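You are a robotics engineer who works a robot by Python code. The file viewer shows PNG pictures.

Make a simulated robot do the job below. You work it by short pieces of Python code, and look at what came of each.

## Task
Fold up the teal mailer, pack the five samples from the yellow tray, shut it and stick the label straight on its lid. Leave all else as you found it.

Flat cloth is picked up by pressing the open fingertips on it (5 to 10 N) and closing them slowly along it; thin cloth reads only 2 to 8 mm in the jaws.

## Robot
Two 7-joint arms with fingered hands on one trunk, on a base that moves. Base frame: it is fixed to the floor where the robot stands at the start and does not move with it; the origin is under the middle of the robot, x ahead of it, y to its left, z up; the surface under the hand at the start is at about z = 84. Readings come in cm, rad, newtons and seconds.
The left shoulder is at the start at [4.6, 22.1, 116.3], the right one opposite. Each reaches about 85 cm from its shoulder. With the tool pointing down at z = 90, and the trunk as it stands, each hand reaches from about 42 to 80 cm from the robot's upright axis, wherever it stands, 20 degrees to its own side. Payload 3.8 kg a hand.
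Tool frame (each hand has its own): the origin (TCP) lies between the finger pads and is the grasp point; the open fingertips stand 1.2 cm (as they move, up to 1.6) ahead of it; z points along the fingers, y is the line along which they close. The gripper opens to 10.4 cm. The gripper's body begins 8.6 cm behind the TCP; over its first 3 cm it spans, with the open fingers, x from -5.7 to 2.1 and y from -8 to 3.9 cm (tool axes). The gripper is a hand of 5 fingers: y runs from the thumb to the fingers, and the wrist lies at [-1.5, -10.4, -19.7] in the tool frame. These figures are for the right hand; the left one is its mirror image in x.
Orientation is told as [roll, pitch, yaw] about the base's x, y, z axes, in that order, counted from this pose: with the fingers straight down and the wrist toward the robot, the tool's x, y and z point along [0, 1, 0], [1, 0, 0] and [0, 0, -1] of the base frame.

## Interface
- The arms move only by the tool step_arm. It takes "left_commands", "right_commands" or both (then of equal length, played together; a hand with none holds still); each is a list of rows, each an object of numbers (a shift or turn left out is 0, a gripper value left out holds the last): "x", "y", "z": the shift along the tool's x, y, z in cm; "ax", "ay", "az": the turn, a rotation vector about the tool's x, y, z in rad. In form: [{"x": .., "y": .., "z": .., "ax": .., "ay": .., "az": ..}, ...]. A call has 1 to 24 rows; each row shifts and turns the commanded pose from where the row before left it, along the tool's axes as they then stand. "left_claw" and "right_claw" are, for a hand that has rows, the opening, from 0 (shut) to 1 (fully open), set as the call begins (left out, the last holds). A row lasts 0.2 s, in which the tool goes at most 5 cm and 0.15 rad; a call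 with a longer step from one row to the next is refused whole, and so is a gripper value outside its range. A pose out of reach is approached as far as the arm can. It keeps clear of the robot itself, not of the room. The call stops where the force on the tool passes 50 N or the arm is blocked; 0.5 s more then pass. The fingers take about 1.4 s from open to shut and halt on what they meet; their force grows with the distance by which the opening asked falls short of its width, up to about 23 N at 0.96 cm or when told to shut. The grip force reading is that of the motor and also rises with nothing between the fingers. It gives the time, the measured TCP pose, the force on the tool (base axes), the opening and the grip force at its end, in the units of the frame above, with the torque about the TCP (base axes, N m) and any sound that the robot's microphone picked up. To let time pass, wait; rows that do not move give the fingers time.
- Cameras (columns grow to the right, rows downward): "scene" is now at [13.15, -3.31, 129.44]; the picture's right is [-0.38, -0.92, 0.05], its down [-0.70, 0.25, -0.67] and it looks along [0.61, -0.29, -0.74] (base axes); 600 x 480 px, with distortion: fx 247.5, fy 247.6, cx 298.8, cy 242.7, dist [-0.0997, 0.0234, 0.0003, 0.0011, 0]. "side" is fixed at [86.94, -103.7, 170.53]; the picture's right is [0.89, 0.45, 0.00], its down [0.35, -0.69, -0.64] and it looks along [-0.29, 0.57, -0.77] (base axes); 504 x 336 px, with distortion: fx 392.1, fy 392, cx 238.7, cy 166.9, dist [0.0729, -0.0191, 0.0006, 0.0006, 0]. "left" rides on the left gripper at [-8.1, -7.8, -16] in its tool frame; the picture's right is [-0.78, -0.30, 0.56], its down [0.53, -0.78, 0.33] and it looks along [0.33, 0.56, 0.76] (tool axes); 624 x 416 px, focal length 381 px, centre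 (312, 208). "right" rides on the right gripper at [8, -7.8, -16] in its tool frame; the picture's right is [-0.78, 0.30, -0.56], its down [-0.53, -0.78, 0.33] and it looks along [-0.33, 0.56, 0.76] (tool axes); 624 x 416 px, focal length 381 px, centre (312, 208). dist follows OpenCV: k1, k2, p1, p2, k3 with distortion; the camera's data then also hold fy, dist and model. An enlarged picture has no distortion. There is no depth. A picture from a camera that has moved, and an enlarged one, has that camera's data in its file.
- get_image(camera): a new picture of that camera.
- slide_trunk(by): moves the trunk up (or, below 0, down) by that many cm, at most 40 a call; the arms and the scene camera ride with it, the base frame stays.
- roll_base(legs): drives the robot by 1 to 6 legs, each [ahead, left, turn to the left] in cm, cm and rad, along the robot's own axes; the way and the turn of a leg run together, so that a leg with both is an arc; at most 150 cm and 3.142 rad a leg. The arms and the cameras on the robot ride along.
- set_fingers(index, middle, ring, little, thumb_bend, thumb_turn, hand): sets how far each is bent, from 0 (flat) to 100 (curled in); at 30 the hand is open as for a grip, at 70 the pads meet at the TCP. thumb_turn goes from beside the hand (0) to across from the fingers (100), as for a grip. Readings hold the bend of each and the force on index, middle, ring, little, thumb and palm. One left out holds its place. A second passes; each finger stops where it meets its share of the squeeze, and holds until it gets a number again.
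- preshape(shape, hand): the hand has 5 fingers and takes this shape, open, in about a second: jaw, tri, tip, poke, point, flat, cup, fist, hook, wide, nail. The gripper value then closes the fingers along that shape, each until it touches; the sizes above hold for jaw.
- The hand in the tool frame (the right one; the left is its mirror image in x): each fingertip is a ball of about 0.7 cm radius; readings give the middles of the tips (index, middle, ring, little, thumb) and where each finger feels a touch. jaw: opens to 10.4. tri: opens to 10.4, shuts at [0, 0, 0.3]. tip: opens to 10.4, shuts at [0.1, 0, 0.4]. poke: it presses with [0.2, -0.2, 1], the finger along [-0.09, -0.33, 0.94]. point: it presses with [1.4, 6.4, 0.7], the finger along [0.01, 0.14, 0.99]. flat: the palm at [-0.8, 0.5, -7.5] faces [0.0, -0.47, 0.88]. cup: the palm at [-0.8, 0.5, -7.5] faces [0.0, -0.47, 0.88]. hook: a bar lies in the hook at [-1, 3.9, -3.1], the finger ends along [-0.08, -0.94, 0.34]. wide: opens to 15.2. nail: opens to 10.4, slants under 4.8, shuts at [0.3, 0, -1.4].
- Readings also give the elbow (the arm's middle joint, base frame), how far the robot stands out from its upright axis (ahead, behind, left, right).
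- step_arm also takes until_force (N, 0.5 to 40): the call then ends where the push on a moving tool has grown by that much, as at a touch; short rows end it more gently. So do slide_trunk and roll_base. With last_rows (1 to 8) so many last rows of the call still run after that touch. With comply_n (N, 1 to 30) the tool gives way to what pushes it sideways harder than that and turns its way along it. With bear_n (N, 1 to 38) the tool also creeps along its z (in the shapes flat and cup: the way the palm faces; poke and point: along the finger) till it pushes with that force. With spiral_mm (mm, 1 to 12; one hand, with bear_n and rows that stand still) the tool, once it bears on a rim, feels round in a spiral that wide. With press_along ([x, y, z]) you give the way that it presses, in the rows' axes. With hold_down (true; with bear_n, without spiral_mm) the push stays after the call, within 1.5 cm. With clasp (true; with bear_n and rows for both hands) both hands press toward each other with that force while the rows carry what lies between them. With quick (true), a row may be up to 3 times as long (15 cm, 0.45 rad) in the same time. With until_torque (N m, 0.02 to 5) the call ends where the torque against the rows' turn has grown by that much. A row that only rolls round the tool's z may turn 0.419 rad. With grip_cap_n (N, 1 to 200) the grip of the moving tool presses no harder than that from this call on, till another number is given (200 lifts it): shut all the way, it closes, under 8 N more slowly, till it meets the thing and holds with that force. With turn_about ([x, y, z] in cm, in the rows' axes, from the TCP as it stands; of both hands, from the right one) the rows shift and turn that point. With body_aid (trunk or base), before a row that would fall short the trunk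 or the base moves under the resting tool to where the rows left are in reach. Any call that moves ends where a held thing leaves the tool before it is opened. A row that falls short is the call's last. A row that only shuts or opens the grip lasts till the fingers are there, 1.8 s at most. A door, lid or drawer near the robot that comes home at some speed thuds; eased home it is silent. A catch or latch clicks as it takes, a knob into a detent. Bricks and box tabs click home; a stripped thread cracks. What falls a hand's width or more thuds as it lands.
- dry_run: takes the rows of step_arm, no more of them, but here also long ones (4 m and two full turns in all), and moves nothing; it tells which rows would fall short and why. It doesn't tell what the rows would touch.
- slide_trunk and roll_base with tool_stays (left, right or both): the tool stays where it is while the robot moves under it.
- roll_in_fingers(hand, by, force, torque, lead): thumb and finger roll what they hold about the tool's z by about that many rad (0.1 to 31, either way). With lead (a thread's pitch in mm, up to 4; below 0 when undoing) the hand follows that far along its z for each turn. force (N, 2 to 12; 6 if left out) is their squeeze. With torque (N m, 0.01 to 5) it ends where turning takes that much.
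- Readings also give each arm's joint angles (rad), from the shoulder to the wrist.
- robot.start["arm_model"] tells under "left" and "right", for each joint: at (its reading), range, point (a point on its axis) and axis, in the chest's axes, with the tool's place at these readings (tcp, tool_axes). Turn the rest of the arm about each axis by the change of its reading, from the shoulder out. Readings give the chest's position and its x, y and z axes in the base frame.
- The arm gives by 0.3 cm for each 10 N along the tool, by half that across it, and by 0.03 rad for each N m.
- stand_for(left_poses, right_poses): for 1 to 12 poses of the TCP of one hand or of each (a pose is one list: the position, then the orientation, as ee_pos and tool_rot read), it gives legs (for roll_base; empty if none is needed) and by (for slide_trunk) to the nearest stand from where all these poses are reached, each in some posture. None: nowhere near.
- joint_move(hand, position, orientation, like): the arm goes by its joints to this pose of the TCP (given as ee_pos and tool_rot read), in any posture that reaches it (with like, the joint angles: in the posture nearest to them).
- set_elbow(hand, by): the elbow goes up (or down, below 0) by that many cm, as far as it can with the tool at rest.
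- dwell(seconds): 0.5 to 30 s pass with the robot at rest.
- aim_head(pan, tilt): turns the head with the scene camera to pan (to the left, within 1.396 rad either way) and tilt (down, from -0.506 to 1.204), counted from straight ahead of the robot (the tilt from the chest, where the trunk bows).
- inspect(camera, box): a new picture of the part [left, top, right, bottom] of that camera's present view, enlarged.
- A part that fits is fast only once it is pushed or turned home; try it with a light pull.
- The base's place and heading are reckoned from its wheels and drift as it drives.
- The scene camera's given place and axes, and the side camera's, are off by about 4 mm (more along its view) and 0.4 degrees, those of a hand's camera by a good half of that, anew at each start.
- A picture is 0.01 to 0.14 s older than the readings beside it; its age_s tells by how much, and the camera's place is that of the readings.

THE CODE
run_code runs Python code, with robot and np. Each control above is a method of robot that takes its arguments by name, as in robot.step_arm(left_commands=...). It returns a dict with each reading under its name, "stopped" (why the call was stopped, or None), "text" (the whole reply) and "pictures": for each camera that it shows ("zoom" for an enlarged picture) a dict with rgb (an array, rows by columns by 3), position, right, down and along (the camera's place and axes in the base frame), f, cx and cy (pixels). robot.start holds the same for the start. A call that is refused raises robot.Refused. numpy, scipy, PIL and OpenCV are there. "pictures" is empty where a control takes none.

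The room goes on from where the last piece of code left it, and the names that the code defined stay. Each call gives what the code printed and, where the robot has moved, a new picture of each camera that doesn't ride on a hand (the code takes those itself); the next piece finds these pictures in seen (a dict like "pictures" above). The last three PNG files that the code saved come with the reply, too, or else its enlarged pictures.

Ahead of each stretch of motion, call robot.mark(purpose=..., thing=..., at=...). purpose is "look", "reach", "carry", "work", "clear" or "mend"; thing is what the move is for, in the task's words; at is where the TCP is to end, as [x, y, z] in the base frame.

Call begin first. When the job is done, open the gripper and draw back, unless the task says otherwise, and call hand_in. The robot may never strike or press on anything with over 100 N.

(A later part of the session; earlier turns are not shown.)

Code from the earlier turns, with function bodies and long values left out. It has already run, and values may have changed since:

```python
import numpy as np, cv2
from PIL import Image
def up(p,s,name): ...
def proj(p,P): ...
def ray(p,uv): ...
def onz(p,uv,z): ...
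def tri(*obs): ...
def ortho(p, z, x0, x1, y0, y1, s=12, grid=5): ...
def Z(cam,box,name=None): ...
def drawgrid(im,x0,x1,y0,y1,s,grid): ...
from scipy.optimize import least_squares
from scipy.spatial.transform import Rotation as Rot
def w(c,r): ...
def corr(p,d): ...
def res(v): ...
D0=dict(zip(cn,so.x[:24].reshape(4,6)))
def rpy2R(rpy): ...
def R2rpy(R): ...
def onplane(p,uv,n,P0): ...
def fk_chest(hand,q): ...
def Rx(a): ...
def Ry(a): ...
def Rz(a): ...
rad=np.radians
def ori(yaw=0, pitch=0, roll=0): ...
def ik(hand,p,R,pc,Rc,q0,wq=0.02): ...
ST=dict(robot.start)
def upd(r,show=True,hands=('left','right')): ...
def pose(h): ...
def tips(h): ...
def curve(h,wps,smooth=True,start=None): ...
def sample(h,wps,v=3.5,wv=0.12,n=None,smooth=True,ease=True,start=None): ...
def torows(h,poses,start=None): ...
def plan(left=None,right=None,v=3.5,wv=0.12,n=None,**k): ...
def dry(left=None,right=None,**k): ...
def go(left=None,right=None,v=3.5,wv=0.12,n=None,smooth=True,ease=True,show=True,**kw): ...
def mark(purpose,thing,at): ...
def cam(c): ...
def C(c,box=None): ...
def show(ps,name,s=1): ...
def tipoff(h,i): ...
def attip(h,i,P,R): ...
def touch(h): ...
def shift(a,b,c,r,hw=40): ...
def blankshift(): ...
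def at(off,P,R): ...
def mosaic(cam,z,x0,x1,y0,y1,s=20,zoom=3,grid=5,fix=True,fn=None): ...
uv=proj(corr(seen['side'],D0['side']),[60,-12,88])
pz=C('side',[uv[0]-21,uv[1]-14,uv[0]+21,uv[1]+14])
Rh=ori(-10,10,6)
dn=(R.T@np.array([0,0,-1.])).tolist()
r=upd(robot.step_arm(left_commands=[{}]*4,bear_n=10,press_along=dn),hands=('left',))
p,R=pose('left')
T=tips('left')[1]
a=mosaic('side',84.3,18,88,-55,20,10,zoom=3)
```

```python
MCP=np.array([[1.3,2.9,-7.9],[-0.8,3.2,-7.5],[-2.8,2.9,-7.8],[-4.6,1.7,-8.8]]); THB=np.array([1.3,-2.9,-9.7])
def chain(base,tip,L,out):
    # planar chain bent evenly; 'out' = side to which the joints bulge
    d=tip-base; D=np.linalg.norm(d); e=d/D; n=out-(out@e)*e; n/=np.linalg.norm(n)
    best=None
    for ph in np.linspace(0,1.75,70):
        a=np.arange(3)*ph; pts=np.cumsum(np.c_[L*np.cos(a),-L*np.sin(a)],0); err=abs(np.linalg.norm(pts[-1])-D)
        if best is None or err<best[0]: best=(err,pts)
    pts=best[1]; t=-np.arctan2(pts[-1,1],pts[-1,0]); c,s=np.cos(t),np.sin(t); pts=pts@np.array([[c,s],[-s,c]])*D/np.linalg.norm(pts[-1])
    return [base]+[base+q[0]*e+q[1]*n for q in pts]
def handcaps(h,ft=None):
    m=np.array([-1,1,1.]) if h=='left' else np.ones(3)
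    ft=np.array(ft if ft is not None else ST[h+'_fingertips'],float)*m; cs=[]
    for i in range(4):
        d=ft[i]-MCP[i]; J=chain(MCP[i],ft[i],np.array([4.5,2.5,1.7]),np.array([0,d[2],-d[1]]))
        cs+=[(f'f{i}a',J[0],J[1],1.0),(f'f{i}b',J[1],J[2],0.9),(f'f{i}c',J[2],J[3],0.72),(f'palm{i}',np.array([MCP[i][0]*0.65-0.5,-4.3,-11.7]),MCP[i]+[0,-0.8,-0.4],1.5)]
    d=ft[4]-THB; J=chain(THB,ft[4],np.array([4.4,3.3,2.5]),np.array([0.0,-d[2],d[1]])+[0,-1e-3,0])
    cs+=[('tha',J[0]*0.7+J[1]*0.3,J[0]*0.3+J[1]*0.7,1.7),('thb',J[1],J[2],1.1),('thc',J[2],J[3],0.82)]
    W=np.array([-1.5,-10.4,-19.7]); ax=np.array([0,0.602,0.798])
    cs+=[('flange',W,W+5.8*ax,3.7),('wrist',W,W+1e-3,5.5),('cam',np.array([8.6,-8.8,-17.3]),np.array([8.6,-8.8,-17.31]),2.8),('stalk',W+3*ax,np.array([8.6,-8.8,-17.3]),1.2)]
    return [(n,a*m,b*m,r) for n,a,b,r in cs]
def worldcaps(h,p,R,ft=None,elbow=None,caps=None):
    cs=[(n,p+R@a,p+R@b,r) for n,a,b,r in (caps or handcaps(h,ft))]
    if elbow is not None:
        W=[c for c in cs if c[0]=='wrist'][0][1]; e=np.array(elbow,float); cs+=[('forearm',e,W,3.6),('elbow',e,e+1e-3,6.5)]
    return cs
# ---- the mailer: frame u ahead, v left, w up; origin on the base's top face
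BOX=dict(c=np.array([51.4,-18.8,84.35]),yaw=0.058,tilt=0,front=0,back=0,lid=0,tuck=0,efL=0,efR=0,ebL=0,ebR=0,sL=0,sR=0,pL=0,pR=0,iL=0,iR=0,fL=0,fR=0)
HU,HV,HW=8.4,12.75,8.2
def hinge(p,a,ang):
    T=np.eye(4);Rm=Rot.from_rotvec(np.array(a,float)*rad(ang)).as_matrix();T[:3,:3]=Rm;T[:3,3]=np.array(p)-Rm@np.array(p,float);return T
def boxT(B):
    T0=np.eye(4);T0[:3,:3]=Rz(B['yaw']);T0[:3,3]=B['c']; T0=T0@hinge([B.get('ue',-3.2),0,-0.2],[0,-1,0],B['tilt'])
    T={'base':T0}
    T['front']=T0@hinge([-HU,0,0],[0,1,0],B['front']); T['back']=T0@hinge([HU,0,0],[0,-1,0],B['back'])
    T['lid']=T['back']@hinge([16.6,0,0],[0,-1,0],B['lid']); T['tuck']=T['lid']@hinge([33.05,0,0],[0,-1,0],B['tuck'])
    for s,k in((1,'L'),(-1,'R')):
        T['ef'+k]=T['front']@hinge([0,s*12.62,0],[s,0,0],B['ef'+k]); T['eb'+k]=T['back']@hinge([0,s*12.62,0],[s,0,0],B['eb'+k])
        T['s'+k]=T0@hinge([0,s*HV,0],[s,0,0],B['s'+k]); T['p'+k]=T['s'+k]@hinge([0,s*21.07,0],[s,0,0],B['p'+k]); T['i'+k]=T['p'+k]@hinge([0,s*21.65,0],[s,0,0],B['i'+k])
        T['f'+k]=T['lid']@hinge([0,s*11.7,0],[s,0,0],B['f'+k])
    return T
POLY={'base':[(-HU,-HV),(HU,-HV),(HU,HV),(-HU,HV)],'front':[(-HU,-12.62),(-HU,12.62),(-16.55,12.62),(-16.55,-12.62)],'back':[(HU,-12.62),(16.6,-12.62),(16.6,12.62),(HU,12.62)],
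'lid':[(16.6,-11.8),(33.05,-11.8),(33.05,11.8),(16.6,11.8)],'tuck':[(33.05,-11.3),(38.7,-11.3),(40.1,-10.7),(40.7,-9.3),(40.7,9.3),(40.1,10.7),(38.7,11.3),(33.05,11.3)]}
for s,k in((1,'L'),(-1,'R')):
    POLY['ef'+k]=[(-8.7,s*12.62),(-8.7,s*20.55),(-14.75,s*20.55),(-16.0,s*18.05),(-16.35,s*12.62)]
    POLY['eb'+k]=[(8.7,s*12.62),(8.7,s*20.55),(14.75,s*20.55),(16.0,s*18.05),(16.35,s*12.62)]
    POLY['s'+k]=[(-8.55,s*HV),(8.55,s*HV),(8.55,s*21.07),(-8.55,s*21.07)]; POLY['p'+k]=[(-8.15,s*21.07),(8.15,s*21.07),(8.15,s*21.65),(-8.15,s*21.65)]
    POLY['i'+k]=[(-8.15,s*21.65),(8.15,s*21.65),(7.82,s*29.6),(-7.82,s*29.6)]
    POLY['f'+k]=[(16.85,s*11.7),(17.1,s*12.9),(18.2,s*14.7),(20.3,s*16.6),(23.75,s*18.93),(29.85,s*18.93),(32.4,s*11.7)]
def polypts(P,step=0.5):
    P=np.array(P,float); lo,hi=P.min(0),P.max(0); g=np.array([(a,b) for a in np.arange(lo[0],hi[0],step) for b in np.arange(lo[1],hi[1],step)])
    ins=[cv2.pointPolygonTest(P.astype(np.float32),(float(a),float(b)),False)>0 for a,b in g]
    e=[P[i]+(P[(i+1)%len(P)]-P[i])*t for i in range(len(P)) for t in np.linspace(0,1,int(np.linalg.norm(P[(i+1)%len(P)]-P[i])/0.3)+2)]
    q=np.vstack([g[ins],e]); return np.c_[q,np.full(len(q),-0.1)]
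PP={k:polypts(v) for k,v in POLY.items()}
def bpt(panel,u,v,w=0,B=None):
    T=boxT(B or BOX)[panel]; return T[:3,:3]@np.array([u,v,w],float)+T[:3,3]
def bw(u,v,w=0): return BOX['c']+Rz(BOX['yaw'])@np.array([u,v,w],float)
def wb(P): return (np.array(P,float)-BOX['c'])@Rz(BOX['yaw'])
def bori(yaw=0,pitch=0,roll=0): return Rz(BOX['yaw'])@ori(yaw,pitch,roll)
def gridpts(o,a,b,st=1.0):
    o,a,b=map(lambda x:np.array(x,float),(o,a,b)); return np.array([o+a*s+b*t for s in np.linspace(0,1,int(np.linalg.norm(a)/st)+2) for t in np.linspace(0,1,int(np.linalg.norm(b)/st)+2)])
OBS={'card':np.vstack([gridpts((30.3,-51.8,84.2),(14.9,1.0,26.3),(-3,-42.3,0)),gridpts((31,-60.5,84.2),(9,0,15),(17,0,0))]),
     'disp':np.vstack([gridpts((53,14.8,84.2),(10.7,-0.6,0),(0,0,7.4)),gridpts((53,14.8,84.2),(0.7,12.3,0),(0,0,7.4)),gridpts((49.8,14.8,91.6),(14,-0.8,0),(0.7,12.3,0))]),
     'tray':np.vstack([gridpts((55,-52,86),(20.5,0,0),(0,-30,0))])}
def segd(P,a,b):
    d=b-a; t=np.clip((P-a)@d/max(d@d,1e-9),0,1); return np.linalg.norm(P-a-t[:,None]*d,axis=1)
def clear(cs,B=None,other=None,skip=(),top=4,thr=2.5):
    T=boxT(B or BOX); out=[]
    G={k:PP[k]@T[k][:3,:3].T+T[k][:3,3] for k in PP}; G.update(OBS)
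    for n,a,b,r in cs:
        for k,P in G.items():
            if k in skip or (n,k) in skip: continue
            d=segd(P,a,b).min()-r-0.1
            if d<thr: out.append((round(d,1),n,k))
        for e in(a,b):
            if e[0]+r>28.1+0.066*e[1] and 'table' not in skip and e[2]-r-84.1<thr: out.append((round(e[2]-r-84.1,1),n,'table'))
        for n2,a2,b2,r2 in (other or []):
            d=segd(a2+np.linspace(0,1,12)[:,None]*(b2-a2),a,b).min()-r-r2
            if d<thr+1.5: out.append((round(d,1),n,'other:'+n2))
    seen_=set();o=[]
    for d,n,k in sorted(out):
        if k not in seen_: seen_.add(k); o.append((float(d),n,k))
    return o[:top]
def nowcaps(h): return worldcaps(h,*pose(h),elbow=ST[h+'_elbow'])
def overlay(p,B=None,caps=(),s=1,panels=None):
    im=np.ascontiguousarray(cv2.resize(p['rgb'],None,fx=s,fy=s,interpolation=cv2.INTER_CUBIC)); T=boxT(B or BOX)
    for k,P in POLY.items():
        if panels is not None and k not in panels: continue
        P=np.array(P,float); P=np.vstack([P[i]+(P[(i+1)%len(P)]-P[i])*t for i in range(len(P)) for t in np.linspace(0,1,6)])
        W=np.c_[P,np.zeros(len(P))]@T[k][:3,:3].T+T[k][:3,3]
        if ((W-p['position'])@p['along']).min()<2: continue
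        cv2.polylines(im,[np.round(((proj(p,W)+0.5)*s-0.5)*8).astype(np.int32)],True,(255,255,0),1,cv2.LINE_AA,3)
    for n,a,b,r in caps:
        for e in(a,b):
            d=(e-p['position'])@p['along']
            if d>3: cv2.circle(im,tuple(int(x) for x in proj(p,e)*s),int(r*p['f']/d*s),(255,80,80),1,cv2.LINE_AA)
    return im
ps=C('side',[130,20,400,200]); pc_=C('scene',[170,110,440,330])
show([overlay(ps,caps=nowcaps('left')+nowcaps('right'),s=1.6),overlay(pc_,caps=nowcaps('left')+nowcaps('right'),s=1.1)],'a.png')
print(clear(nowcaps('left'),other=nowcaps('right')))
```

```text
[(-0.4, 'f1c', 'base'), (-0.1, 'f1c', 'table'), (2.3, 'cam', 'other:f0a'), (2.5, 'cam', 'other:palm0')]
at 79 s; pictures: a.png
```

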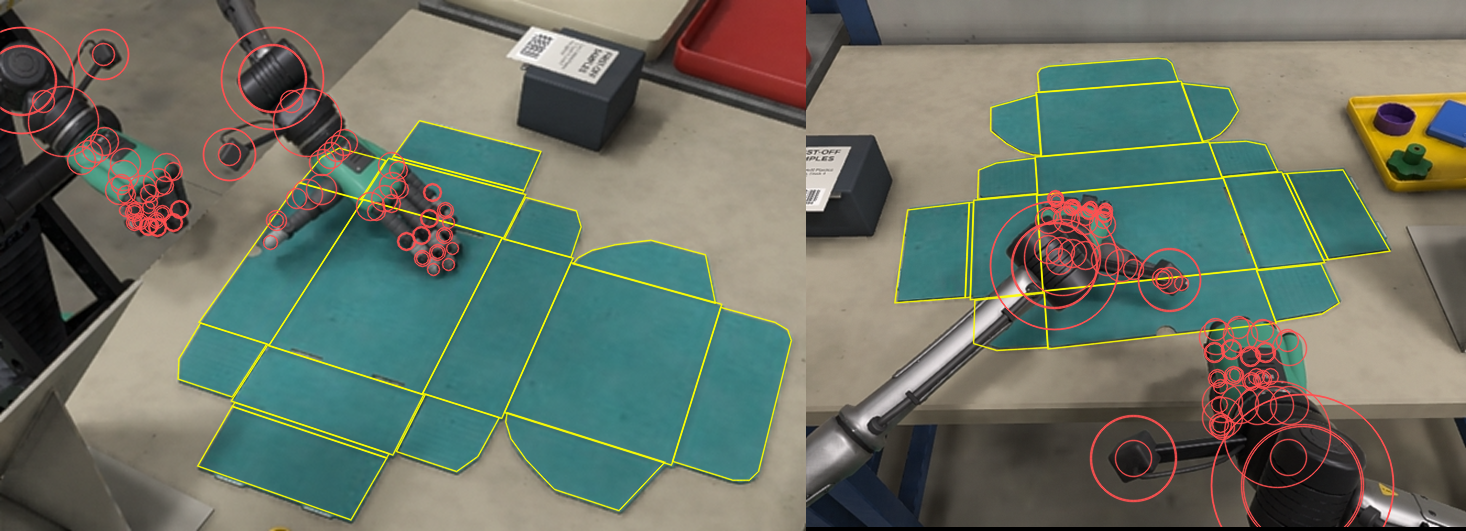

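```python
def chain(base,tip,L,out,k=1.7):
    d=tip-base; D=np.linalg.norm(d); e=d/D; n=out-(out@e)*e; n/=np.linalg.norm(n)
    best=None
    for ph in np.linspace(0,1.9,77):
        a=np.array([0,1,k])*ph; pts=np.cumsum(np.c_[L*np.cos(a),-L*np.sin(a)],0); err=abs(np.linalg.norm(pts[-1])-D)
        if best is None or err<best[0]: best=(err,pts)
    pts=best[1]; t=-np.arctan2(pts[-1,1],pts[-1,0]); c,s=np.cos(t),np.sin(t); pts=pts@np.array([[c,s],[-s,c]])*D/np.linalg.norm(pts[-1])
    return [base]+[base+q[0]*e+q[1]*n for q in pts]
def chest(): return np.array(ST['chest position']),np.array(ST['chest axes']).T
def checkpath(left=None,right=None,Bs=None,skip=(),every=1,ft={},thr=2.0,**k):
    PS,RW=plan(left,right,**k); pc,Rc=chest(); N=len(next(iter(PS.values())))
    q={h:np.array(ST[h+'_joint angles']) for h in('left','right')}; hc={h:handcaps(h,ft.get(h)) for h in q}
    for i in range(N):
        cs={}
        for h in q:
            if h in PS:
                q[h],e,el,wr=ik(h,*PS[h][i],pc,Rc,q[h]); cs[h]=worldcaps(h,*PS[h][i],elbow=el,caps=hc[h])
                if e>0.2: print('  row',i,h,'short',round(e,1),q[h].round(2))
            else: cs[h]=worldcaps(h,*pose(h),elbow=ST[h+'_elbow'],caps=hc[h])
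        if i%every==0 or i==N-1:
            for h in PS:
                B=Bs(i/max(N-1,1)) if Bs else None
                c=clear(cs[h],B,other=cs['left' if h=='right' else 'right'],skip=skip,thr=thr)
                if c: print(i,h,c)
ftR=np.array(ST['right_fingertips']); ftR[0]=[1.1,9.0,-1.8]
Rr=ori(35,-8)
tgt=at(ftR[0],bw(1,-11,1.0),Rr); print(tgt[0])
checkpath(right=[((27,-31,89),ori(15,8)),(tgt[0]+[-5,-1,3],ori(32,-5)),tgt],ft={'right':ftR})
dry(right=[((27,-31,89),ori(15,8)),(tgt[0]+[-5,-1,3],ori(32,-5)),tgt])
```

```text
[ 46.161 -35.88   84.82 ]
0 right [(1.8, 'f0a', 'other:cam'), (3.4, 'f0a', 'other:stalk')]
1 right [(2.6, 'f0a', 'other:cam')]
9 right [(1.7, 'f0c', 'base'), (2.0, 'f0c', 'sR'), (2.0, 'f0c', 'table')]
10 right [(0.3, 'f0c', 'base'), (0.5, 'f0c', 'table'), (1.3, 'f0c', 'sR'), (1.5, 'thc', 'efR')]
11 rows: every row is in reach
right fingertips at the last pose, as now bent (base frame): [[45.0, -36.0, 89.3], [46.6, -36.5, 89.6], [47.4, -37.9, 90.4], [48.0, -38.8, 91.0], [43.9, -37.1, 86.7]]
at 79 s; pictures: scene, side
```

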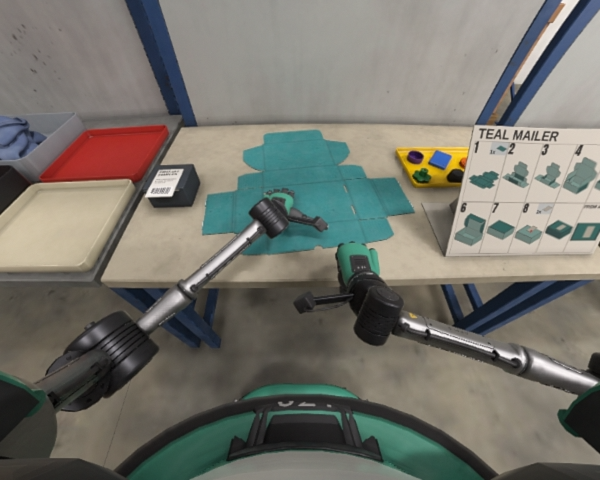

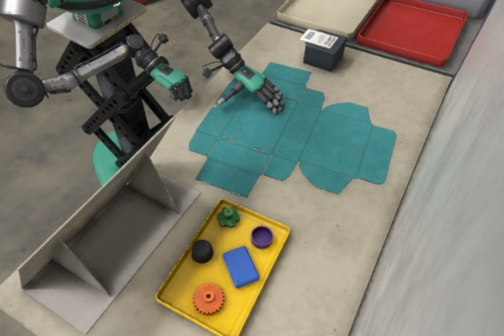

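```python
mark('reach','teal mailer',tgt[0])
upd(robot.set_fingers(index=4,hand='right'),False)
go(right=[((27,-31,89),ori(15,8)),(tgt[0]+[-5,-1,3],ori(32,-5)),(tgt[0]+[0,0,0.5],Rr)],show=False)
print(ST['right_fingertips'],ST['right_bend'],tips('right').round(2),ST['left_force'],ST['right_elbow'])
go(right=[attip('right',0,bw(1,-11,0.3),Rr)],v=0.25,ease=False,until_force=5)
print(touch('right'),tips('right')[0],tips('left')[1],ST['left_force'])
```

```text
[[1.14, 9.08, -1.94], [-0.95, -0.44, -4.74], [-2.51, -0.76, -5.57], [-3.62, -0.82, -6.05], [0.17, -2.63, -1.49]] [5.0, 93.0, 95.0, 96.0, 45.0, 100.0] [[ 53.05 -29.5   86.  ]
 [ 46.86 -36.39  90.11]
 [ 47.59 -37.78  90.98]
 [ 48.24 -38.69  91.47]
 [ 44.06 -36.99  87.21]] [0.9, 0.4, 8.8] [9.94, -52.5, 109.12]
t 85.8 stopped: None {'left_touch': [[-1.07, 8.46, -0.8], [1.05, 9.31, -0.39], None, None, None], 'right_touch': [[1.11, 9.41, -1.53], None, None, None, None], "right joints allow a turn about the tool's z of": [2.269, -0.873]}
  right [46.23, -35.97, 84.14] [ 0.1  7.6 35.1] F [-0.1, 1.0, 1.6] w 10.43 ff [2.3, 0.0, 0.1, 0.0, 0.0, 0.0] elb [ 10. -52. 108.]
{0: ([53.39, -29.58, 84.42], [0.04, 0.04, -0.52])} [ 53.35  -29.619  84.941] [ 55.493 -12.754  84.723] [1.9, -0.6, 8.4]
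at 86 s; pictures: scene, side
```

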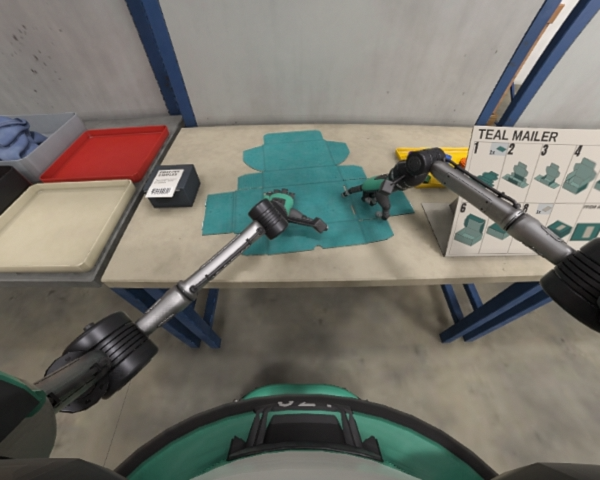

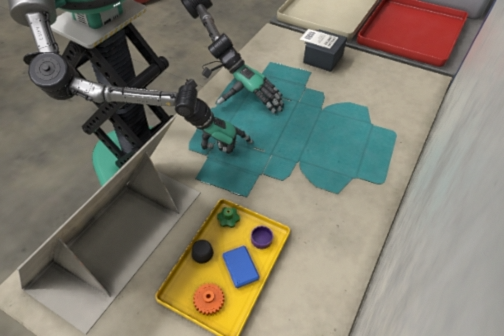

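```python
def rigid(h,c1,yaw1,dz=0):
    p,R=pose(h); d=Rz(yaw1-BOX['yaw']); return (np.array([c1[0],c1[1],BOX['c'][2]])+d@(p-BOX['c'])+[0,0,dz],d@R)
way=[((50.6,-18.7),0.05),((41,-17),-0.04),((30.8,-8),-0.066)]
WL=[rigid('left',c,y) for c,y in way]; WR=[rigid('right',c,y,-0.3) for c,y in way]
r=dry(left=WL,right=WR,v=1.6)
if 'every row' in r['text']:
    mark('work','slide the teal mailer over the table edge',WL[-1][0])
    go(left=WL,right=WR,v=1.6)
    BOX.update(c=np.array([30.8,-8,84.35]),yaw=-0.066)
    ps=C('side',[130,0,400,180]); pc_=C('scene',[130,120,430,360])
    show([overlay(ps,s=1.6),overlay(pc_,s=1.1)],'a.png')
```

```text
19 rows: every row is in reach
left fingertips at the last pose, as now bent (base frame): [[34.1, -4.0, 84.8], [35.6, -2.4, 84.6], [35.4, -0.2, 85.1], [34.3, 2.1, 86.7], [17.6, -9.4, 88.8]]
right fingertips at the last pose, as now bent (base frame): [[31.4, -19.0, 84.4], [24.2, -25.1, 88.4], [24.7, -26.6, 89.3], [25.2, -27.6, 89.9], [21.3, -25.4, 85.6]]
t 90.2 stopped: None {'left_touch': [None, [1.2, 9.18, -0.14], None, None, None], 'right_touch': [[1.6, 9.32, -1.51], None, None, None, None], "left joints allow a turn about the tool's z of": [4.887, -1.745], "right joints allow a turn about the tool's z of": [1.047, -3.665]}
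  left [26.85, -0.26, 82.14] [  5.7 -10.8 -19.1] F [1.8, 2.0, 3.8] w 16.32 ff [0.0, 4.6, 0.0, 0.0, 0.1, 0.0] elb [ -4.  31. 102.]
  right [23.44, -24.32, 83.97] [ 0.1  7.2 27.6] F [-2.4, 0.8, 3.0] w 10.37 ff [3.6, 0.1, 0.0, 0.0, 0.0, 0.1] elb [  1. -57. 106.]
  off target left [-0.01  0.09  0.37]
at 90 s; pictures: scene, side, a.png
```

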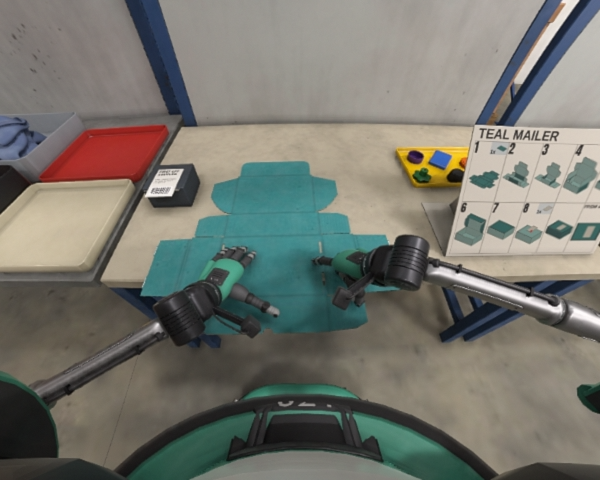

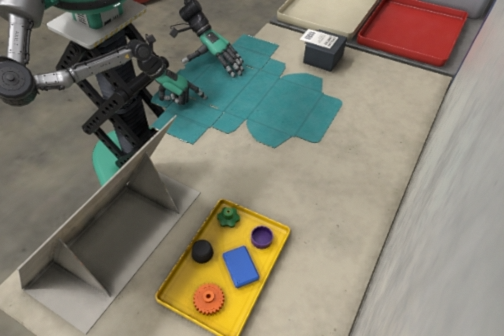

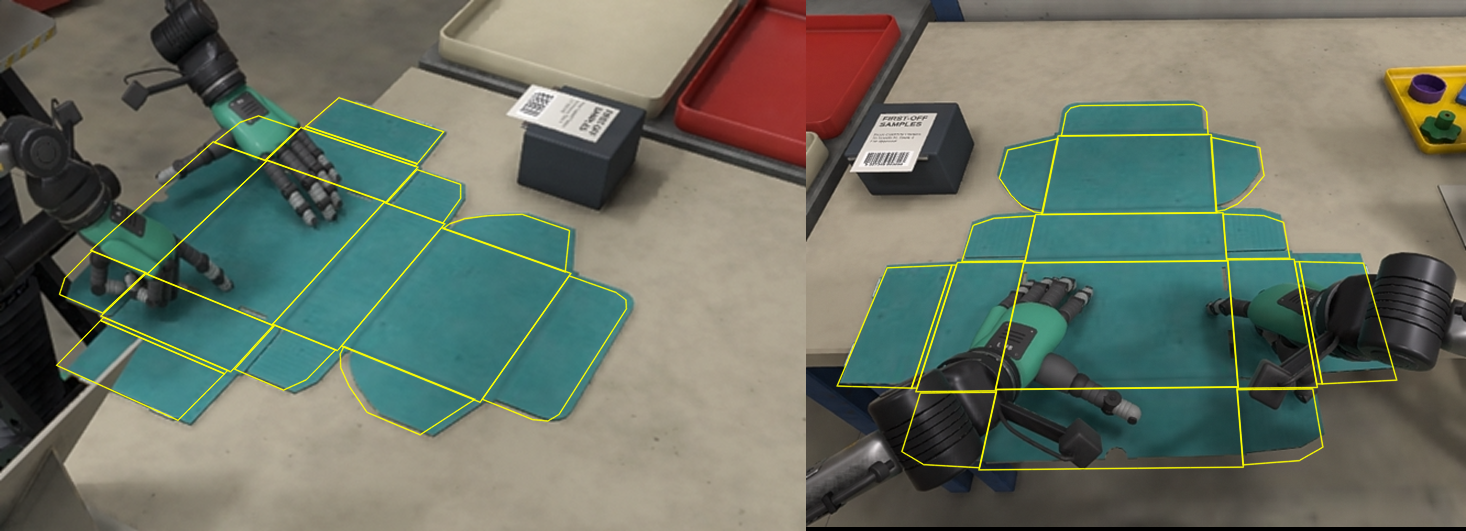

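```python
from scipy.ndimage import map_coordinates, gaussian_filter
SIDEFIX=np.zeros(3)
def C(c,box=None):
    p=Z(c,[float(b) for b in box]) if box is not None else cam(c)
    q=corr(p,D0[c]); q['name']=c
    if c=='side':
        o=np.array([40,-10,0.]); Rm=Rz(SIDEFIX[2]); q['position']=o+Rm@(q['position']-o)+[SIDEFIX[0],SIDEFIX[1],0]
        for k in('right','down','along'): q[k]=Rm@q[k]
    return q
def teal(p):
    a=p['rgb'].astype(float)+4; s=a.sum(2); t=(np.minimum(a[...,1],a[...,2]*1.08)-a[...,0])/s
    return gaussian_filter(np.clip(t/0.13,0,1),0.6)
def capmask(p,caps,grow=0.5):
    m=np.zeros(p['rgb'].shape[:2],np.uint8)
    for n,a,b,r in caps:
        for t in np.linspace(0,1,max(2,int(np.linalg.norm(b-a)/0.7))):
            e=a+t*(b-a); d=(e-p['position'])@p['along']
            if d>2.5 and n not in('cam','stalk') or d>8: 
                uv=proj(p,e)
                if abs(uv).max()<5000: cv2.circle(m,tuple(int(x) for x in uv),int((r+grow)*p['f']/d),1,-1)
    return m
EP=[]
for k,P in POLY.items():
    P=np.array(P,float); cen=P.mean(0)
    for i in range(len(P)):
        a,b=P[i],P[(i+1)%len(P)]; L=np.linalg.norm(b-a)
        if L<1.5: continue
        n=np.array([b[1]-a[1],a[0]-b[0]])/L; n*=np.sign(n@((a+b)/2-cen))
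        for t in np.arange(0.5,L-0.3,0.7): EP.append((k,np.r_[a+(b-a)*t/L,-0.05],np.r_[n,0],np.r_[(b-a)/L,0]))
EK=np.array([e[0] for e in EP]); E0=np.array([e[1] for e in EP]); EN=np.array([e[2] for e in EP]); ET=np.array([e[3] for e in EP])
def epts(B,d=None):
    T=boxT(B); W=np.zeros_like(E0); Q=E0 if d is None else E0+d
    for k in POLY: m=EK==k; W[m]=Q[m]@T[k][:3,:3].T+T[k][:3,3]
    return W
def getv(B,keys): return np.array([B['c']['xyz'.index(k)] if k in 'xyz' else (np.degrees(B[k]) if k=='yaw' else B[k]) for k in keys],float)
def setv(B,keys,v):
    B=dict(B); B['c']=B['c'].copy()
    for k,a in zip(keys,v):
        if k in('x','y','z'): B['c']['xyz'.index(k)]=a
        else: B[k]=rad(a) if k=='yaw' else a
    return B
def getv(B,keys): return np.array([B['c']['xyz'.index(k)] if k in('x','y','z') else (np.degrees(B[k]) if k=='yaw' else B[k]) for k in keys],float)
def fitbox(pics,keys,B=None,rng=(1.2,0.6,0.3,0.2),panels=None):
    B=dict(B or BOX); caps=nowcaps('left')+nowcaps('right'); TM=[(teal(p),capmask(p,caps)) for p in pics]
    for rg in rng:
        W=epts(B); Wn=epts(B,0.1*EN); Wt=epts(B,0.1*ET); ob=[]
        for p,(t,m) in zip(pics,TM):
            d=(W-p['position'])@p['along']; uv=proj(p,W); tt=proj(p,Wt)-uv; nn=proj(p,Wn)-uv
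            n=np.c_[tt[:,1],-tt[:,0]]; n/=np.linalg.norm(n,axis=1)[:,None]+1e-9; n*=np.sign((n*nn).sum(1))[:,None]
            H,Wd=t.shape
            for i in range(len(W)):
                if d[i]<3 or not(4<uv[i,0]<Wd-4 and 4<uv[i,1]<H-4) or m[int(uv[i,1]),int(uv[i,0])] or (panels and EK[i] not in panels): continue
                sc_=p['f']/d[i]; Lp_=max(rg*sc_,3)+3; s=np.arange(-Lp_,Lp_+.1,0.5); q=uv[i]+s[:,None]*n[i]
                pr=map_coordinates(t,[q[:,1],q[:,0]],order=1,mode='nearest')
                if pr[:4].mean()<0.7 or pr[-4:].mean()>0.3: continue
                cr=np.where((pr[:-1]>=0.5)&(pr[1:]<0.5))[0]
                if len(cr)!=1: continue
                j=cr[0]; ob.append((p,i,uv[i]+n[i]*(s[j]+0.5*(pr[j]-0.5)/(pr[j]-pr[j+1])),n[i],sc_))
        v0=getv(B,keys); grp=[[o for o in ob if o[0] is p] for p in pics]
        G=[(p,np.array([o[1] for o in g]),np.array([o[2] for o in g]),np.array([o[3] for o in g]),np.array([o[4] for o in g])) for p,g in zip(pics,grp) if g]
        def f(v):
            W=epts(setv(B,keys,v)); return np.r_[np.concatenate([((proj(p,W[i])-u)*n).sum(1)/s for p,i,u,n,s in G]),0.003*(v-v0)]
        s=least_squares(f,v0,loss='soft_l1',f_scale=0.05); B=setv(B,keys,s.x)
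    cnt={k:int(sum(EK[o[1]]==k for o in ob)) for k in POLY}
    print({k:round(float(a),2) for k,a in zip(keys,s.x)},'n',len(ob),'med',np.median(abs(s.fun)).round(3),{k:c for k,c in cnt.items() if c})
    return B
BOX.update(c=np.array([31.5,-7.8,84.35]),yaw=-0.05)
ps=C('side',[130,0,400,180]); pc_=C('scene',[130,120,430,360]); Lp=C('left'); Rp=C('right')
Bs_=fitbox([ps],['x','y','yaw']); Bc=fitbox([pc_],['x','y','yaw']); Bh=fitbox([Lp,Rp],['x','y','yaw']); Ba=fitbox([pc_,Lp,Rp],['x','y','yaw','z','front'])
show([overlay(Lp,Ba),overlay(Rp,Ba)],'a.png')
```

```text
{'x': 31.63, 'y': -8.02, 'yaw': -2.78} n 255 med 0.06 {'front': 15, 'lid': 4, 'tuck': 48, 'ebL': 16, 'pL': 1, 'iL': 43, 'fL': 27, 'efR': 14, 'ebR': 18, 'sR': 1, 'pR': 1, 'iR': 39, 'fR': 28}
{'x': 31.77, 'y': -8.06, 'yaw': -2.73} n 213 med 0.037 {'base': 2, 'front': 19, 'lid': 2, 'tuck': 48, 'ebL': 17, 'sL': 1, 'iL': 31, 'fL': 27, 'efR': 14, 'ebR': 17, 'iR': 8, 'fR': 27}
{'x': 31.82, 'y': -8.07, 'yaw': -3.02} n 103 med 0.152 {'front': 5, 'lid': 2, 'tuck': 37, 'fL': 11, 'efR': 6, 'ebR': 10, 'sR': 5, 'fR': 27}
{'x': 31.58, 'y': -8.1, 'yaw': -2.73, 'z': 84.55, 'front': 2.44} n 319 med 0.038 {'base': 2, 'front': 20, 'lid': 8, 'tuck': 84, 'ebL': 17, 'sL': 1, 'iL': 31, 'fL': 39, 'efR': 19, 'ebR': 27, 'sR': 7, 'iR': 9, 'fR': 55}
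at 90 s; pictures: a.png
```

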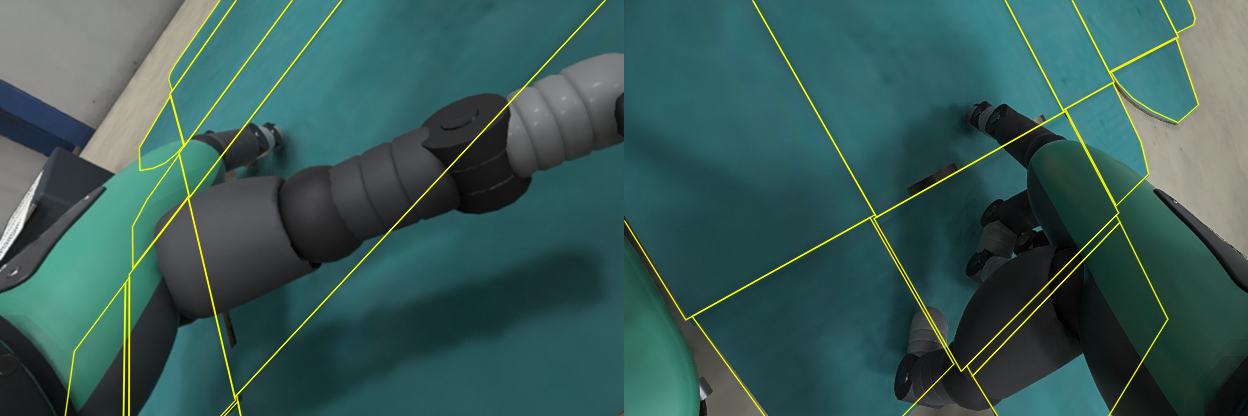

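```python
BOX.update(c=np.array([31.65,-8.05,84.35]),yaw=rad(-2.75),ue=-4.05)
Rh=bori(-10,0.5); Ph=bw(-2.6,7.5,1.15)
mark('reach','hold the teal mailer down',Ph)
p,R=pose('left')
go(left=[(p+[0.3,0,5.5],bori(-14,5,2))],v=2.5,show=False)
go(left=[(Ph+[0,0,3.5],Rh),(Ph+[0,0,1.2],Rh)],n=12,left_claw=0.8)
print(ST['left_fingertips'],ST['left_bend'],wb(tips('left')).round(2))
```

```text
t 94.4 stopped: None {'right_touch': [[0.65, 9.68, -1.85], None, None, None, None], "left joints allow a turn about the tool's z of": [4.014, -1.396]}
  left [29.67, -0.69, 86.81] [  0.1  -0.5 -12.5] F [0.3, 0.3, -0.4] w 8.31 ff [0.0, 0.1, 0.0, 0.1, 0.0, 0.0] elb [  1.  30. 101.]
  off target left [ 0.26 -0.26  0.11]
[[-0.61, 4.73, 0.43], [1.09, 4.84, 0.41], [2.74, 4.89, -0.02], [4.26, 4.61, -1.36], [-0.01, -4.86, 0.31]] [38.0, 38.0, 38.0, 41.0, 39.0, 98.0] [[ 2.23  5.86  2.07]
 [ 2.63  7.51  2.1 ]
 [ 2.95  9.13  2.53]
 [ 2.92 10.67  3.87]
 [-7.12  8.07  2.11]]
at 94 s; pictures: scene, side
```

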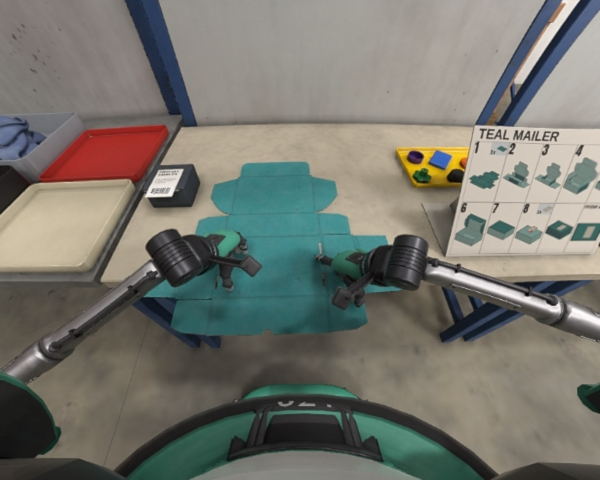

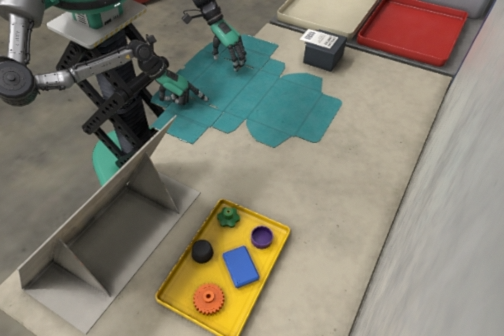

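```python
go(left=[(Ph+[0,0,-0.4],Rh)],v=0.25,ease=False,until_force=5); print(touch('left'))
ftR=np.array(ST['right_fingertips']); ftR[0]=[1.14,9.08,-1.94]; IDX=ftR[0].copy()
Rr=bori(52,-7)
W=[at(IDX,bw(1.5,-12,2.5),bori(35,-8)),at(IDX,bw(14,-19,4),bori(45,-7)),at(IDX,bw(24.3,-20.6,2.5),Rr),at(IDX,bw(25,-20.5,0.85),Rr)]
checkpath(right=W,ft={'right':ftR}); dry(right=W)
```

```text
t 96.6 stopped: stopped in row 7 (left hand): the force on the tool changed by as much as was asked; the commanded pose now lies on the row's line, as far along as the tool got {'left_touch': [None, [1.07, 4.98, 1.22], None, None, [-0.19, -5.3, 1.03]], 'right_touch': [[1.02, 8.97, -1.08], None, None, None, None], "left joints allow a turn about the tool's z of": [4.014, -1.396], 'stopped in row 7 (left hand)': "the force on the tool changed by as much as was asked; the commanded pose now lies on the row's line, as far along as the tool got"}
  left [29.48, -0.38, 85.41] [ -0.2  -1.  -12.5] F [0.8, -0.4, 0.9] w 8.31 ff [0.0, 0.5, 0.0, 0.0, 0.5, 0.0] elb [  0.  30. 101.]
  off target left [0.07 0.05 0.31]
{1: ([34.59, -0.43, 84.27], [0.05, -0.13, -0.81]), 4: ([24.28, 0.58, 84.29], [-0.25, -0.23, -0.74])}
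0 right [(1.4, 'f0c', 'base'), (1.6, 'f0c', 'table'), (1.7, 'f0c', 'sR')]
1 right [(2.0, 'f0c', 'base'), (2.0, 'f0c', 'sR')]
8 right [(1.1, 'wrist', 'card')]
9 right [(1.1, 'wrist', 'card')]
10 right [(0.4, 'f0c', 'table'), (1.0, 'f0c', 'fR'), (1.8, 'wrist', 'card')]
11 rows: every row is in reach
right fingertips at the last pose, as now bent (base frame): [[55.6, -30.0, 84.5], [51.3, -37.9, 88.7], [52.4, -39.1, 89.6], [53.2, -39.9, 90.2], [48.8, -39.2, 85.9]]
at 97 s; pictures: scene, side
```

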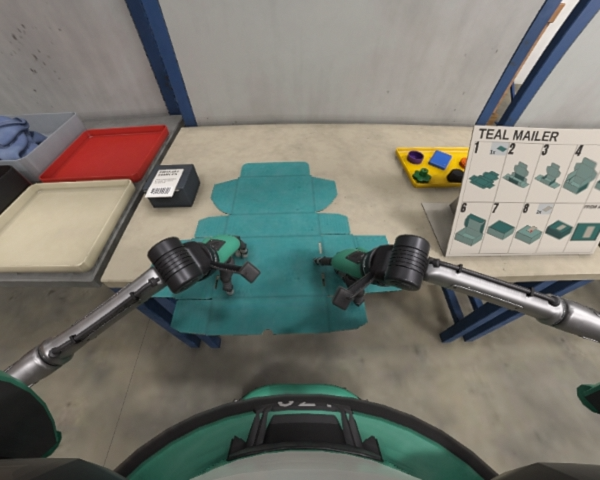

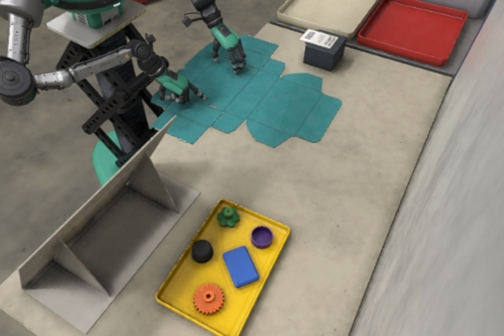

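```python
Rr=bori(40,-7)
W=[at(IDX,bw(1.5,-12,2.5),bori(33,-8)),at(IDX,bw(14,-17.5,3.5),bori(36,-7)),at(IDX,bw(24,-20.3,2.5),Rr),at(IDX,bw(24.7,-20.3,0.85),Rr)]
checkpath(right=W,ft={'right':ftR},thr=3,skip=('table','base','sR','fR','ebR','back'))
mark('reach','lid of the teal mailer',W[-1][0])
go(right=W,show=False); print(wb(tips('right')[0]),ST['right_elbow'],ST['right_force'])
def rocked(ang,p0,R0,dz=0):
    e=bw(BOX['ue'],7.5,-0.22); ax=Rz(-0.066)@np.array([0,-1,0.]); Rm=Rot.from_rotvec(ax*rad(ang)).as_matrix()
    return (e+Rm@(p0+[0,0,dz]-e),Rm@R0)
HOLD0=pose('left')
mark('work','rock the teal mailer up on the table edge',rocked(13,*HOLD0)[0])
go(left=[rocked(a,*HOLD0,dz=-0.12) for a in (2,7,13)],wv=0.04,until_force=12)
print(touch('left'))
BOX['tilt']=13; BOX['back']=-3
ps=C('side',[150,10,400,176]); pc_=C('scene',[150,120,430,344]); Rp=C('right')
BOX=fitbox([ps,pc_,Rp],['x','y','yaw','tilt','back','lid'],rng=(2,1,0.5,0.25))
show([overlay(ps,s=1.5),overlay(Rp,s=1.1)],'a.png')
```

```text
0 right [(2.5, 'thc', 'efR')]
[ 24.968 -20.361   0.424] [11.85, -49.42, 108.45] [0.6, -0.5, 0.8]
t 101.1 stopped: None {'left_touch': [None, None, None, None, [-0.28, -5.59, 1.03]], "left joints allow a turn about the tool's z of": [4.887, -1.745]}
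  left [29.01, -0.38, 85.74] [  1.8 -13.1 -12.9] F [0.1, 0.2, 3.0] w 8.32 ff [0.1, 0.1, 0.1, 0.0, 3.6, 0.0] elb [ -4.  31. 102.]
{4: ([23.88, 0.54, 83.46], [-0.39, -0.27, -0.85])}
{'x': 31.52, 'y': -8.09, 'yaw': -2.68, 'tilt': 11.12, 'back': -0.49, 'lid': -2.47} n 513 med 0.059 {'front': 58, 'lid': 6, 'tuck': 96, 'efL': 5, 'ebL': 33, 'iL': 58, 'fL': 55, 'efR': 18, 'ebR': 32, 'sR': 1, 'iR': 81, 'fR': 70}
at 101 s; pictures: scene, side, a.png
```

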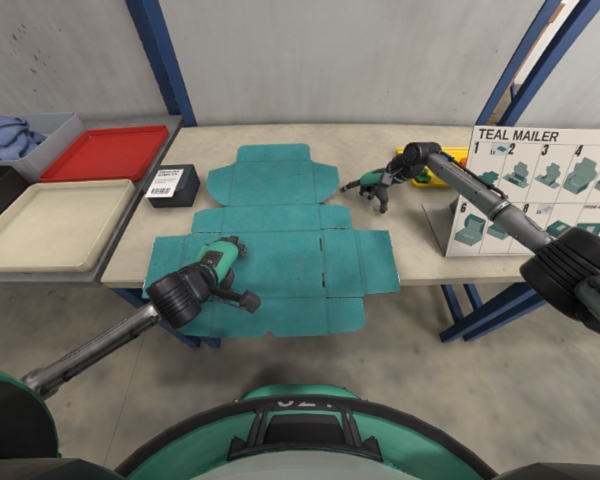

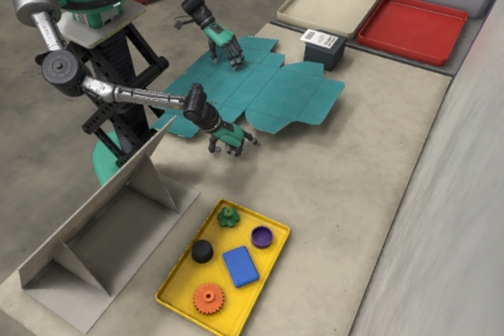

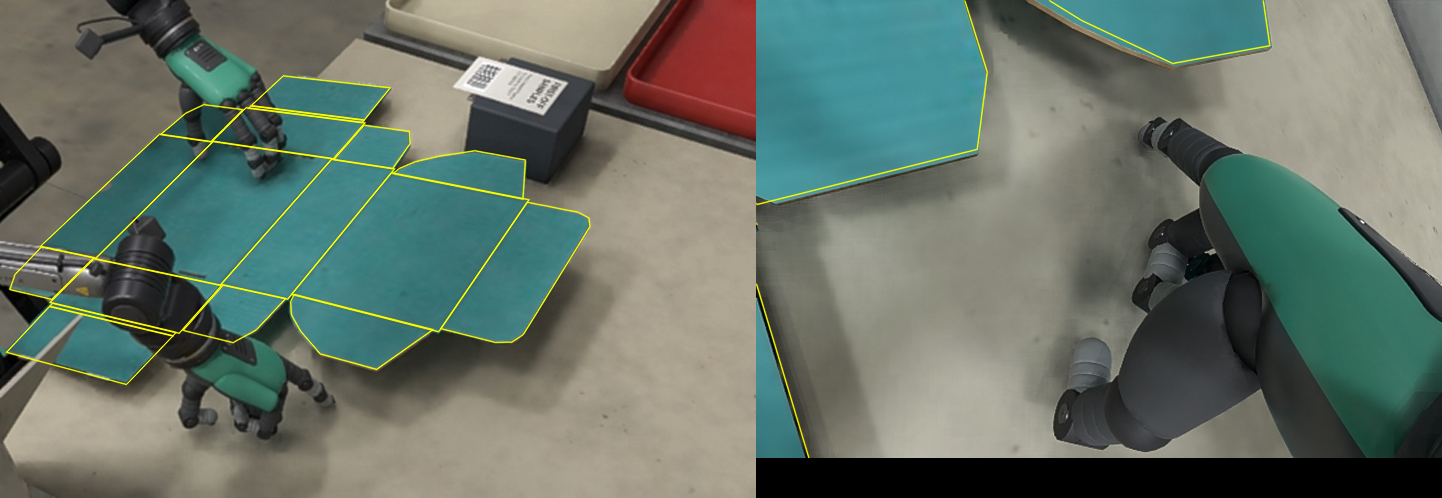

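```python
def solve_contact(h,off,panel,u,v,R,B,names,panels,w0=-9,w1=2,hc=None,gap=0.0):
    hc=[c for c in (hc or handcaps(h)) if c[0] in names]; T=boxT(B)
    G=np.vstack([PP[k]@T[k][:3,:3].T+T[k][:3,3] for k in panels])
    for w in np.arange(w0,w1,0.05):
        p,_=at(off,bpt(panel,u,v,w,B),R)
        if min(segd(G,p+R@a,p+R@b).min()-r-0.1 for n,a,b,r in hc)<=gap: break
    return (p,R),w
IDXN=('f0a','f0b','f0c','palm0')
hcR=handcaps('right')
B0=dict(BOX)
for v in(-17.5,-16.5,-15.5):
    ps_,w=solve_contact('right',IDX,'lid',25.2,v,bori(40,-7),B0,IDXN,('fR','lid'),hc=hcR); print(v,w,wb(ps_[0]+ps_[1]@IDX))
SCH=[(22,40,-3,-16.3),(32,45,3,-15.3),(45,55,4,-14.3),(60,68,3,-13),(75,80,0,-12),(90,88,0,-11),(105,90,0,-10.5),(120,90,0,-10.5)]
for th,yw,pt,v in SCH:
    B=dict(BOX,tilt=0,back=th,lid=0); R=bori(yw,pt)
    ps_,w=solve_contact('right',IDX,'lid',25.2,v,R,B,IDXN,('fR','lid'),hc=hcR)
    q,e,el,wr=ik('right',*ps_,*chest(),np.array(ST['right_joint angles']))
    print(th,round(w,2),wb(ps_[0]+ps_[1]@IDX).round(1),round(e,1),wr.round(0),clear(worldcaps('right',*ps_,elbow=el,caps=hcR),B,other=worldcaps('left',*HOLD0),skip=[(n,k) for n in IDXN for k in('fR','lid')],thr=3.5),clear(worldcaps('left',*HOLD0),B,skip=('base','table','front','sL')))
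```

```text
-17.5 -5.749999999999954 [ 25.516 -17.5    -0.562]
-16.5 -6.799999999999969 [ 25.665 -16.5    -1.601]
-15.5 -7.849999999999984 [ 25.814 -15.5    -2.64 ]
22 -7.95 [ 27.  -16.3  -1.1] 0.0 [ 45. -39. 102.] [(-1.5, 'f0c', 'table'), (1.4, 'palm1', 'fR')] []
32 -8.65 [ 27.2 -15.3   1.6] 0.0 [ 45. -40. 103.] [(-0.1, 'thc', 'table'), (1.7, 'palm1', 'fR')] []
45 -8.15 [ 26.  -14.3   6.1] 0.0 [ 46. -42. 107.] [(1.7, 'palm1', 'fR')] []
60 -6.95 [ 22.8 -13.   11.1] 0.0 [ 48. -42. 112.] [(1.9, 'palm1', 'fR')] []
75 -4.25 [ 16.9 -12.   15.1] 0.0 [ 46. -40. 117.] [(2.0, 'palm1', 'fR')] []
90 -1.5 [  9.9 -11.   16.8] 0.0 [ 42. -39. 119.] [(1.6, 'palm1', 'fR')] []
105 -0.85 [  4.9 -10.5  16.4] 0.0 [ 38. -38. 119.] [(1.9, 'f1a', 'fR')] [(2.5, 'f2a', 'back')]
120 -0.85 [  0.7 -10.5  15. ] 0.0 [ 33. -38. 117.] [(1.9, 'f1a', 'fR')] [(0.4, 'f3a', 'back'), (0.4, 'f3a', 'lid'), (0.5, 'f3a', 'fL'), (1.1, 'f3a', 'ebL')]
at 101 s; pictures: none, as the robot has not moved
```

```python
SCH=[(22,40,-6,-17.9),(28,42,3,-17.2),(35,45,10,-16.2),(46,52,12,-15),(60,66,6,-13.5),(75,80,0,-12),(90,88,0,-11),(105,90,0,-10.5)]
LW={}
for th,yw,pt,v in SCH:
    B=dict(BOX,tilt=0,back=th,lid=-1); R=bori(yw,pt)
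    ps_,w=solve_contact('right',IDX,'lid',25.2,v,R,B,IDXN,('fR','lid'),hc=hcR); LW[th]=ps_
    q,e,el,wr=ik('right',*ps_,*chest(),np.array(ST['right_joint angles']))
    print(th,round(w,2),wb(ps_[0]+ps_[1]@IDX).round(1),round(e,1),wr.round(0),clear(worldcaps('right',*ps_,elbow=el,caps=hcR),B,other=worldcaps('left',*HOLD0),skip=[(n,k) for n in IDXN for k in('fR','lid')],thr=3.5))
ins=at(IDX,bw(25.5,-18.2,0.75),bori(40,-7)); print(clear(worldcaps('right',*ins,caps=hcR),thr=3))
dry(right=[ins]+[LW[k] for k in LW if k>22])
```

```text
22 -5.6 [ 26.  -17.9   0.9] 0.0 [ 44. -40. 105.] [(0.5, 'f0c', 'table'), (2.9, 'f1a', 'fR')]
28 -5.6 [ 25.8 -17.2   2.8] 0.0 [ 42. -41. 104.] [(1.1, 'thc', 'table'), (2.8, 'f1a', 'fR')]
35 -6.0 [ 25.6 -16.2   4.5] 0.0 [ 42. -42. 103.] [(1.5, 'thc', 'table'), (2.3, 'f1a', 'fR'), (3.1, 'wrist', 'card')]
46 -6.35 [ 24.7 -15.    7.5] 0.0 [ 43. -43. 105.] [(1.9, 'f1a', 'fR'), (2.2, 'wrist', 'card')]
60 -6.4 [ 22.4 -13.5  11.2] 0.0 [ 46. -43. 111.] [(1.7, 'palm1', 'fR'), (2.5, 'wrist', 'card')]
75 -4.4 [ 17.1 -12.   15. ] 0.0 [ 46. -41. 117.] [(2.0, 'palm1', 'fR')]
90 -1.6 [ 10.1 -11.   16.8] 0.0 [ 42. -39. 119.] [(1.6, 'palm1', 'fR')]
105 -0.85 [  5.  -10.5  16.5] 0.0 [ 38. -38. 119.] [(1.9, 'f1a', 'fR')]
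[(-0.2, 'f0a', 'fR'), (0.3, 'f0c', 'table')]
14 rows: every row is in reach
right fingertips at the last pose, as now bent (base frame): [[36.0, -18.6, 101.0], [37.6, -28.3, 103.7], [39.2, -28.7, 104.5], [40.3, -28.8, 105.1], [36.4, -30.5, 100.5]]
at 101 s; pictures: scene, side
```

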